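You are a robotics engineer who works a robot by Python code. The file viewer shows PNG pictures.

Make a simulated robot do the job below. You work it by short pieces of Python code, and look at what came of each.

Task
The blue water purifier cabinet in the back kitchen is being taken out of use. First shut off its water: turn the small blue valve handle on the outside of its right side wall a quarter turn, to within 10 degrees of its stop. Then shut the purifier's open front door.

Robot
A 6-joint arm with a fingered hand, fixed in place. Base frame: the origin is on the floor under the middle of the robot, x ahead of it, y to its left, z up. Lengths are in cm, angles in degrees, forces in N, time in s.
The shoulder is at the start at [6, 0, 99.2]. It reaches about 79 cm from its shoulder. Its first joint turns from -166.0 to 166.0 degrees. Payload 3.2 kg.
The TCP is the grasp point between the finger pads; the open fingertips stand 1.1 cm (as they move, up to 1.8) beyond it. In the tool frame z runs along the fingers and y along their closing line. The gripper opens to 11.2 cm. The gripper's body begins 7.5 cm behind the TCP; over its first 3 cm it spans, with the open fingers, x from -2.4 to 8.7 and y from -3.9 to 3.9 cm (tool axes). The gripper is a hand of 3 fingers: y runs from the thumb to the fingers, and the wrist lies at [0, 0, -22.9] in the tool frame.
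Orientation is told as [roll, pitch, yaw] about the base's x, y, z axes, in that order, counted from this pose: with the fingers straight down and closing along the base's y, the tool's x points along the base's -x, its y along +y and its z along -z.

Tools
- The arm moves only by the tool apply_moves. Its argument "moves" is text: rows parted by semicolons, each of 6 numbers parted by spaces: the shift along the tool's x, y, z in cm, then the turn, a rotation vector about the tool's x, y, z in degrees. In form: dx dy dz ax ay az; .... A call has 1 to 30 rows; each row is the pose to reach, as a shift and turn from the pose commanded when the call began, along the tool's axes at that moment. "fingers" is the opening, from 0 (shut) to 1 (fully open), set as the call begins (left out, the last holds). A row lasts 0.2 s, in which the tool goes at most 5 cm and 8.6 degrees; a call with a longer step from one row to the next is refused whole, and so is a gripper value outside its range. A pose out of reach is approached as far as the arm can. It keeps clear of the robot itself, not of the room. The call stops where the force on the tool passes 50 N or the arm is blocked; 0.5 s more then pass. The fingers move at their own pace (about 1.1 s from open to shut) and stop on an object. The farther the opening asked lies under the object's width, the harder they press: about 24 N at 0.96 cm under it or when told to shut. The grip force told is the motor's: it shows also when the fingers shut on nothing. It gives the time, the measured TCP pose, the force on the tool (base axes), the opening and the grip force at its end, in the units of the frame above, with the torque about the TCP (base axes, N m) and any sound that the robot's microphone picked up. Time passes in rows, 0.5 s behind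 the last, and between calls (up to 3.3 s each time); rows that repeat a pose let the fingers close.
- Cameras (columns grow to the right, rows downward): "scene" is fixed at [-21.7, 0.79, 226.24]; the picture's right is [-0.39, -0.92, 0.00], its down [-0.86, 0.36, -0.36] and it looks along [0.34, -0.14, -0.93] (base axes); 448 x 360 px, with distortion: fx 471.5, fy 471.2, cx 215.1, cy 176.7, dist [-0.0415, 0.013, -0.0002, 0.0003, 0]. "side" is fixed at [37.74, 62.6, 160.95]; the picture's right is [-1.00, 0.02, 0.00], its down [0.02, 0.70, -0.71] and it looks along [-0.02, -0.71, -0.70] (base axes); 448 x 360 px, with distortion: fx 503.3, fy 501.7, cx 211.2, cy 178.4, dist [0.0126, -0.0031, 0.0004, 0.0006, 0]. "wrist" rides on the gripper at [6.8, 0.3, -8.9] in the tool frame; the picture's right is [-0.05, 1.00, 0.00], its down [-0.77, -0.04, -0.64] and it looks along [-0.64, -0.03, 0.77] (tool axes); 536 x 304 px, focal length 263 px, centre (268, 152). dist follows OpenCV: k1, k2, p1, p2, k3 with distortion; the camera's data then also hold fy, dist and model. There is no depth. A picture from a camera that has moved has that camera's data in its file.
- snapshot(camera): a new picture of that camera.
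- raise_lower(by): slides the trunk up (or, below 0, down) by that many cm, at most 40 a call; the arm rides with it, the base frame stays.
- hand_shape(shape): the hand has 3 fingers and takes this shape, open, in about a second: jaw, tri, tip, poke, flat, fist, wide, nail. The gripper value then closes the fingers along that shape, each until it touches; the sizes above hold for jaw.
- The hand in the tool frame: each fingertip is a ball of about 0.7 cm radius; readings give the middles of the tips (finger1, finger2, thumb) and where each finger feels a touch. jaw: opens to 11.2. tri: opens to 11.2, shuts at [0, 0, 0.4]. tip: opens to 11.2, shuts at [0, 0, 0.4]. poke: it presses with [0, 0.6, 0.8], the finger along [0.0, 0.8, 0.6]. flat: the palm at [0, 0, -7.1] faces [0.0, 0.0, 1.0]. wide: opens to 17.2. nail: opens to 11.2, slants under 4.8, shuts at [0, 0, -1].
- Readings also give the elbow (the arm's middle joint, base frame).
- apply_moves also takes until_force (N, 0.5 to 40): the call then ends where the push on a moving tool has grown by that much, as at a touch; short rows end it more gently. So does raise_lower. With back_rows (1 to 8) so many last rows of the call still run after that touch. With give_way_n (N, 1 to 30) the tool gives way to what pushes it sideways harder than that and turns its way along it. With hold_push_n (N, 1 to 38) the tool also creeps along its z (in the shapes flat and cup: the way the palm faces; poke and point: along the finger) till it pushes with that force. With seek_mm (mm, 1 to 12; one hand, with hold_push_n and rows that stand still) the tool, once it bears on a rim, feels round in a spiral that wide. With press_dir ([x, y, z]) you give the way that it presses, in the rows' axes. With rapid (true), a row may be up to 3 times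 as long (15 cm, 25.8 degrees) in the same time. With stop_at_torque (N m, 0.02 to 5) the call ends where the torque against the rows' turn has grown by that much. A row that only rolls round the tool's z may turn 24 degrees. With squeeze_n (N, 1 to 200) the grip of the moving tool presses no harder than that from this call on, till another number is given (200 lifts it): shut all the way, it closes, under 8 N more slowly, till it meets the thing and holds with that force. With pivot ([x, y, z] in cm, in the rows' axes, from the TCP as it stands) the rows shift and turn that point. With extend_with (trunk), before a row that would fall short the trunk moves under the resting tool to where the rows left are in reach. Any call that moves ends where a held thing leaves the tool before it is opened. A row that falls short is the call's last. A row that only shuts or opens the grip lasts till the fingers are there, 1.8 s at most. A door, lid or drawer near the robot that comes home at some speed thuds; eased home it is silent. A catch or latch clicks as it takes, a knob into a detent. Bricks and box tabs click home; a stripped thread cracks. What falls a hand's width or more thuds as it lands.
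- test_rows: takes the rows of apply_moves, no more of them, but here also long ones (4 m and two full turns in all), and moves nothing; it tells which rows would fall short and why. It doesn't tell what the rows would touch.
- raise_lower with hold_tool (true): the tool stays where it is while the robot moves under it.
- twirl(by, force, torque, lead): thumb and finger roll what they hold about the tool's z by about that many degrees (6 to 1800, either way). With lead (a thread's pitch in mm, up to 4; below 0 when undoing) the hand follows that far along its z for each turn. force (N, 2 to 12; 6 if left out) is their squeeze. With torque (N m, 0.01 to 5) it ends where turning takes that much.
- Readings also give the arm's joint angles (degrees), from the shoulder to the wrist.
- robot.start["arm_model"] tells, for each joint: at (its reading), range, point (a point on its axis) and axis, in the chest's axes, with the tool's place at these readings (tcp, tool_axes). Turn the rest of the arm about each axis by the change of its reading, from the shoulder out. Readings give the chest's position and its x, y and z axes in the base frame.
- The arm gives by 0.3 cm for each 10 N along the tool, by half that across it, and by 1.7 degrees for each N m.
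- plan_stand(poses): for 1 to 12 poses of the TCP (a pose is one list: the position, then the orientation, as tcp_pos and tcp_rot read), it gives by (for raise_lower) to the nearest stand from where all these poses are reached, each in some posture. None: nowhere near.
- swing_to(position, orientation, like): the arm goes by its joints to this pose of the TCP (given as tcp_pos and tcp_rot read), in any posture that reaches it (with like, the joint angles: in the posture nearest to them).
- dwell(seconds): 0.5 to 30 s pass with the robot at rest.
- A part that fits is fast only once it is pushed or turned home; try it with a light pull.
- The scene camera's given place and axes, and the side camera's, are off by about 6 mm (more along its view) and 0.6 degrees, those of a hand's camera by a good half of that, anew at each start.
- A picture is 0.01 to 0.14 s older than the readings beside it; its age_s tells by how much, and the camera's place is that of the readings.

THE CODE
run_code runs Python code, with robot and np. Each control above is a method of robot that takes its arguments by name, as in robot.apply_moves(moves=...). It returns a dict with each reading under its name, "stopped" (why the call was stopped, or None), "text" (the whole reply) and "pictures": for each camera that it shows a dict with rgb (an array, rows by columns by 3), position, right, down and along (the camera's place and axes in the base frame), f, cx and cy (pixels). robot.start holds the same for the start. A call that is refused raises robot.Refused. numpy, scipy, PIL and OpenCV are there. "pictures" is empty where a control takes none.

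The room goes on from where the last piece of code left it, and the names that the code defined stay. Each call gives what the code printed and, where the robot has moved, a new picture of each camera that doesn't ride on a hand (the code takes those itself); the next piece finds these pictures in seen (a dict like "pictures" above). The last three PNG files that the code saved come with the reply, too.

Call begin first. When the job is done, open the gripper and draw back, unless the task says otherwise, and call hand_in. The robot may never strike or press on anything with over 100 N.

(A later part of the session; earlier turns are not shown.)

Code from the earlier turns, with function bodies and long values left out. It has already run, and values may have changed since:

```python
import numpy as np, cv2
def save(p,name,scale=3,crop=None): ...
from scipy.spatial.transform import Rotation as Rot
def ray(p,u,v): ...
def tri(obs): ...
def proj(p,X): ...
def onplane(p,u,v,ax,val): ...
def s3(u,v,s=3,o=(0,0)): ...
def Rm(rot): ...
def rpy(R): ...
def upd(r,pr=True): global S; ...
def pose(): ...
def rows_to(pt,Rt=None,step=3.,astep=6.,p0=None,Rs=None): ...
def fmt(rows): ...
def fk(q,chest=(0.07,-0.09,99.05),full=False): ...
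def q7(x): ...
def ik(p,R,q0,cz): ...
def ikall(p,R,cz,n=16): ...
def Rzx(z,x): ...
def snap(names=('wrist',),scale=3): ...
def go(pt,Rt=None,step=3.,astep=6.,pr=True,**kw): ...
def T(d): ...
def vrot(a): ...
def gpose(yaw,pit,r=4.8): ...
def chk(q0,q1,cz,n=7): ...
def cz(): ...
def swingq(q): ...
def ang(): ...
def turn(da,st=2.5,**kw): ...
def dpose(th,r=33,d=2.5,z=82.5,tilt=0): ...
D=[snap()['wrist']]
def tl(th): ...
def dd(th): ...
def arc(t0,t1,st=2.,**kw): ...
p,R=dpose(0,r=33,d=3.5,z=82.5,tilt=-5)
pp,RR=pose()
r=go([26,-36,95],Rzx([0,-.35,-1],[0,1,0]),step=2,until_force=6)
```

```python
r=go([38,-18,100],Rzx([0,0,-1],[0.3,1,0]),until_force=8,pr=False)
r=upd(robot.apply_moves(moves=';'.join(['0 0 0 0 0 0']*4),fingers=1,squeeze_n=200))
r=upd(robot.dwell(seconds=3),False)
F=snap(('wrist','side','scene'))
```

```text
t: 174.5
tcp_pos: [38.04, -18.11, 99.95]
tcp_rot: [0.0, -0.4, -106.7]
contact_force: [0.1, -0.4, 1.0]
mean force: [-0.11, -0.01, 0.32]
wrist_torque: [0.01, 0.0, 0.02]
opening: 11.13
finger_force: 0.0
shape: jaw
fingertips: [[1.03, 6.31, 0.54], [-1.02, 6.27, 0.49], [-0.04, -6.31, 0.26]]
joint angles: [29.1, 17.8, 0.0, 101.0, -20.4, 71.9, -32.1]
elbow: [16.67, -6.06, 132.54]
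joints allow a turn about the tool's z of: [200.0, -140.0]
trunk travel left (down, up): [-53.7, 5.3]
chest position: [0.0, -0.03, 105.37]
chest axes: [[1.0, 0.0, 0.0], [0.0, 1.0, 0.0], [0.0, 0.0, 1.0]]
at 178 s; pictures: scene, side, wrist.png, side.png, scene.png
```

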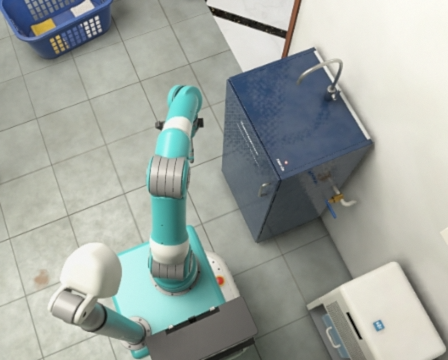

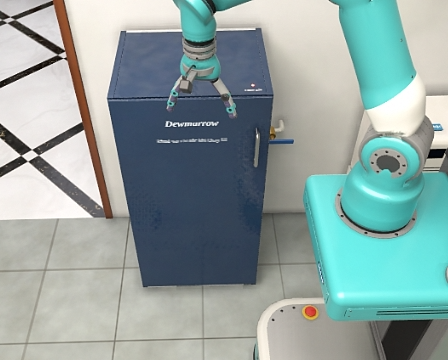

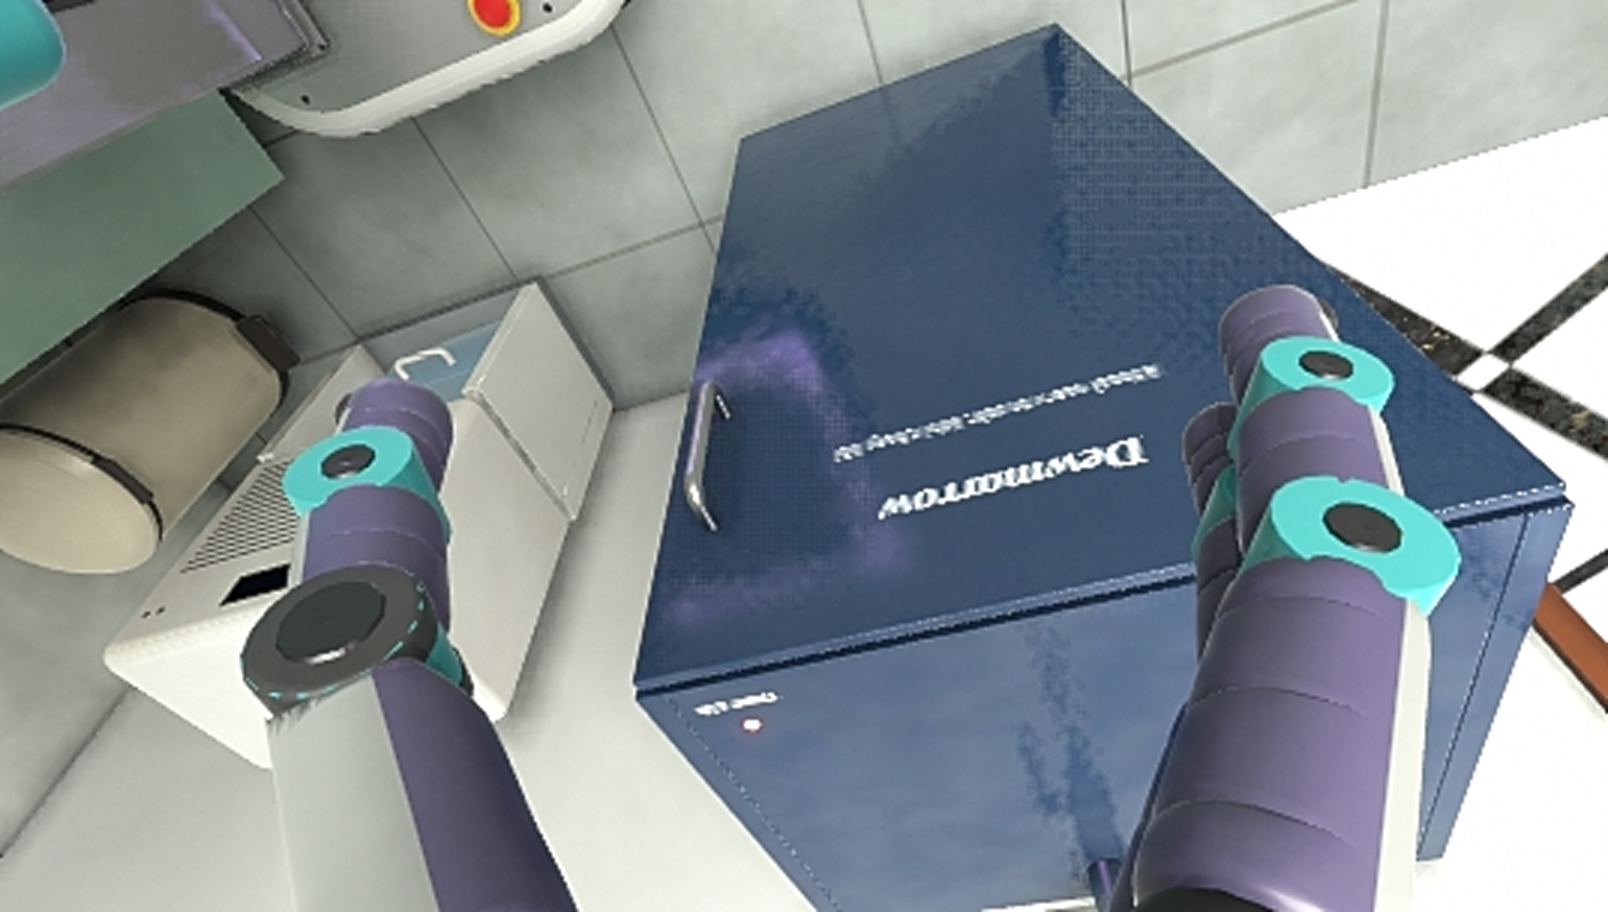

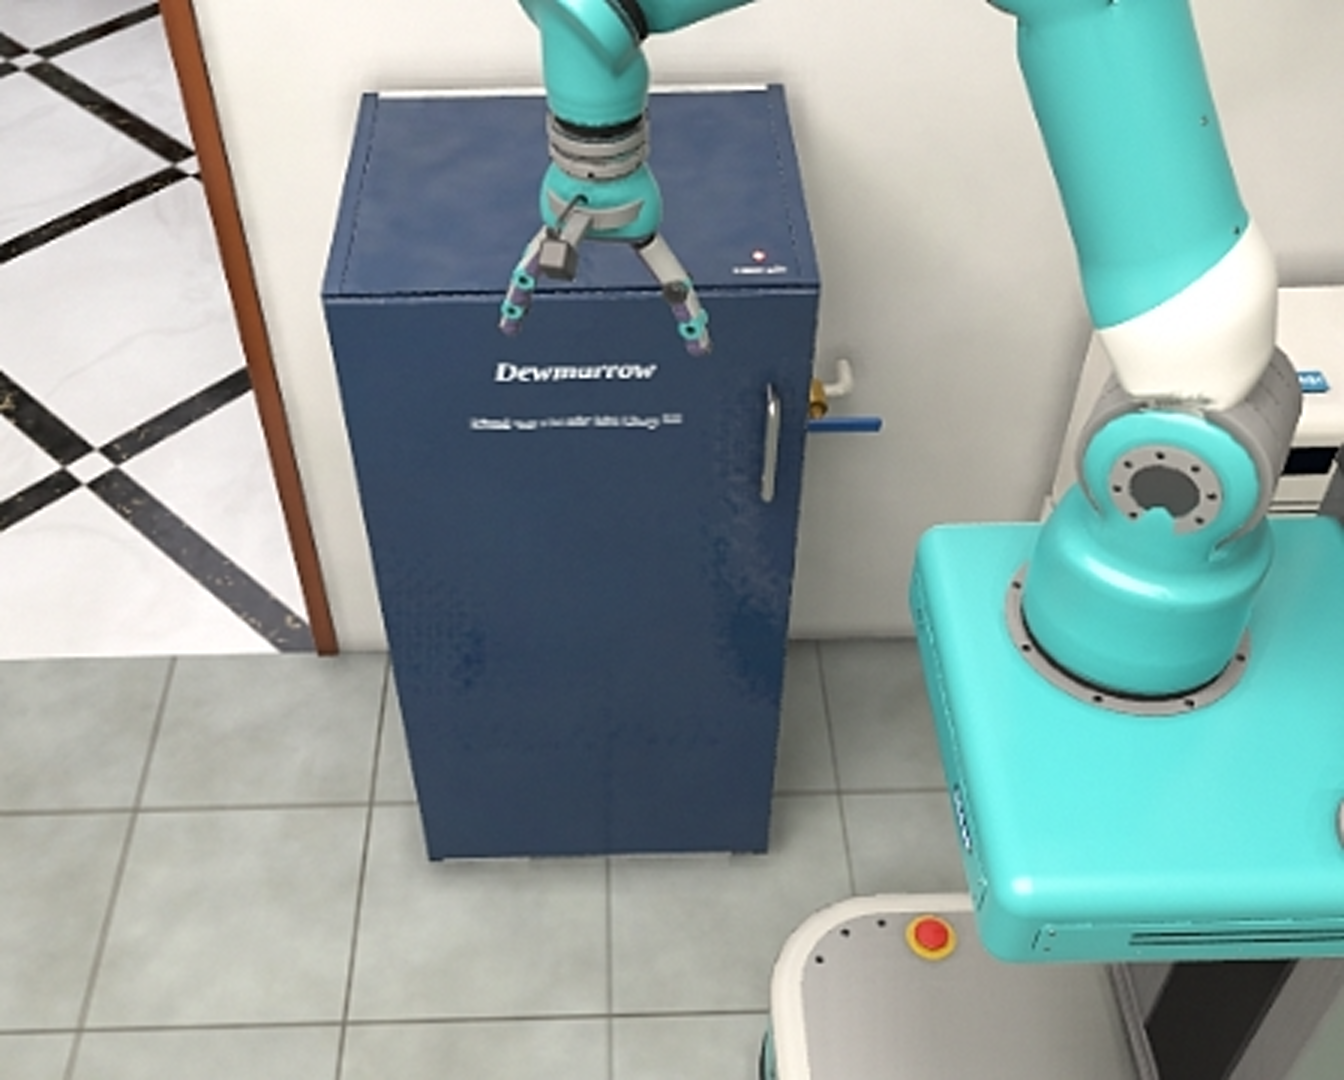

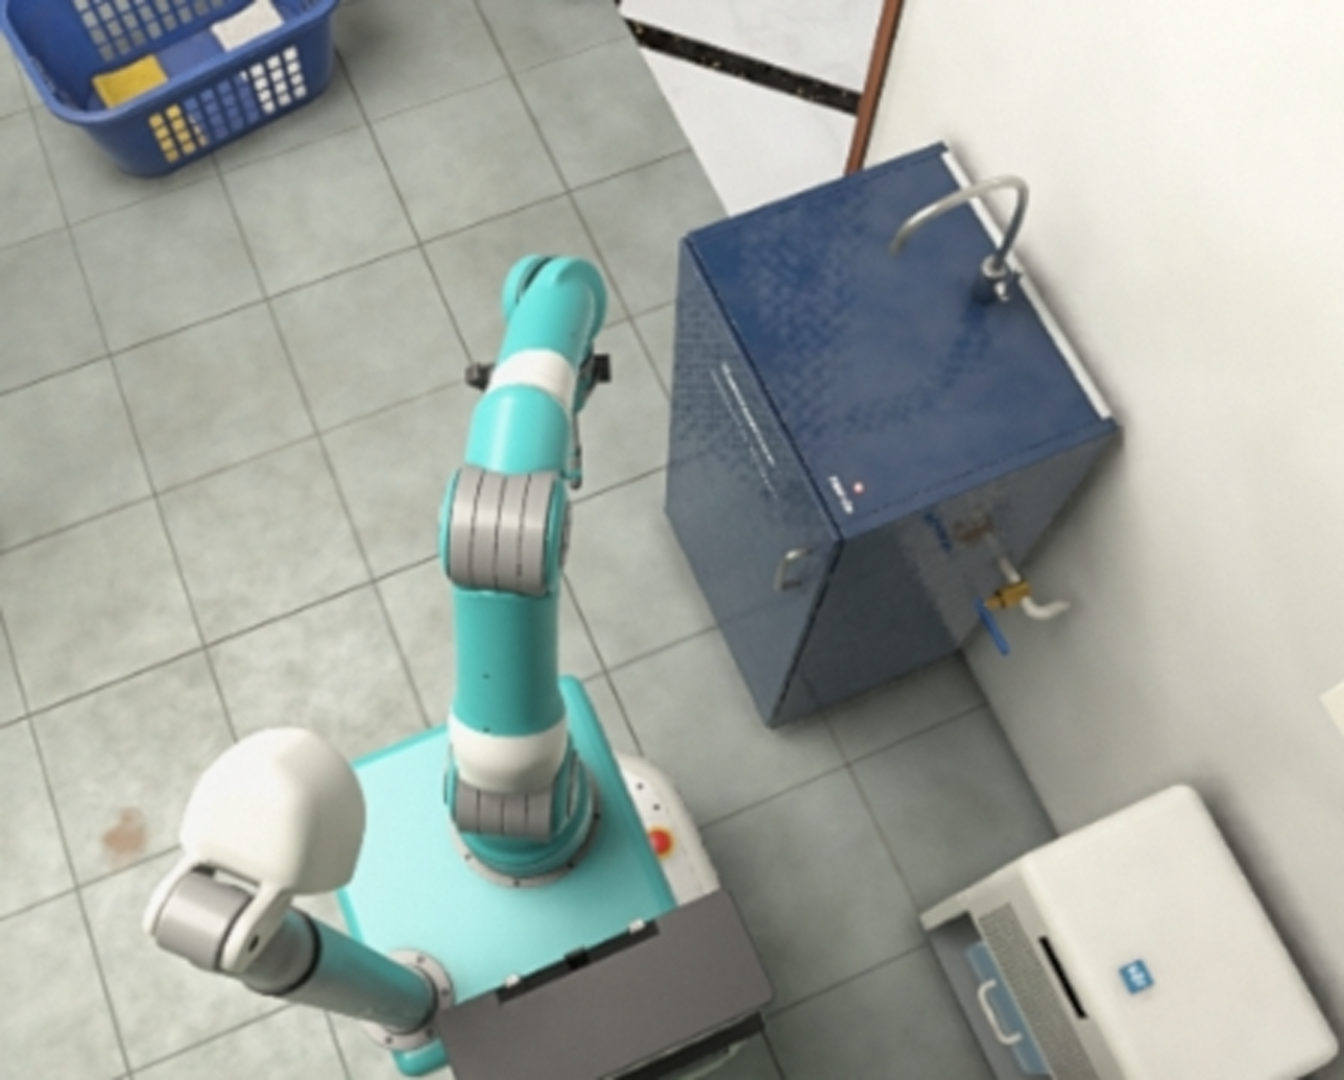

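Request:
hand_in()

```text
Handed in.
```

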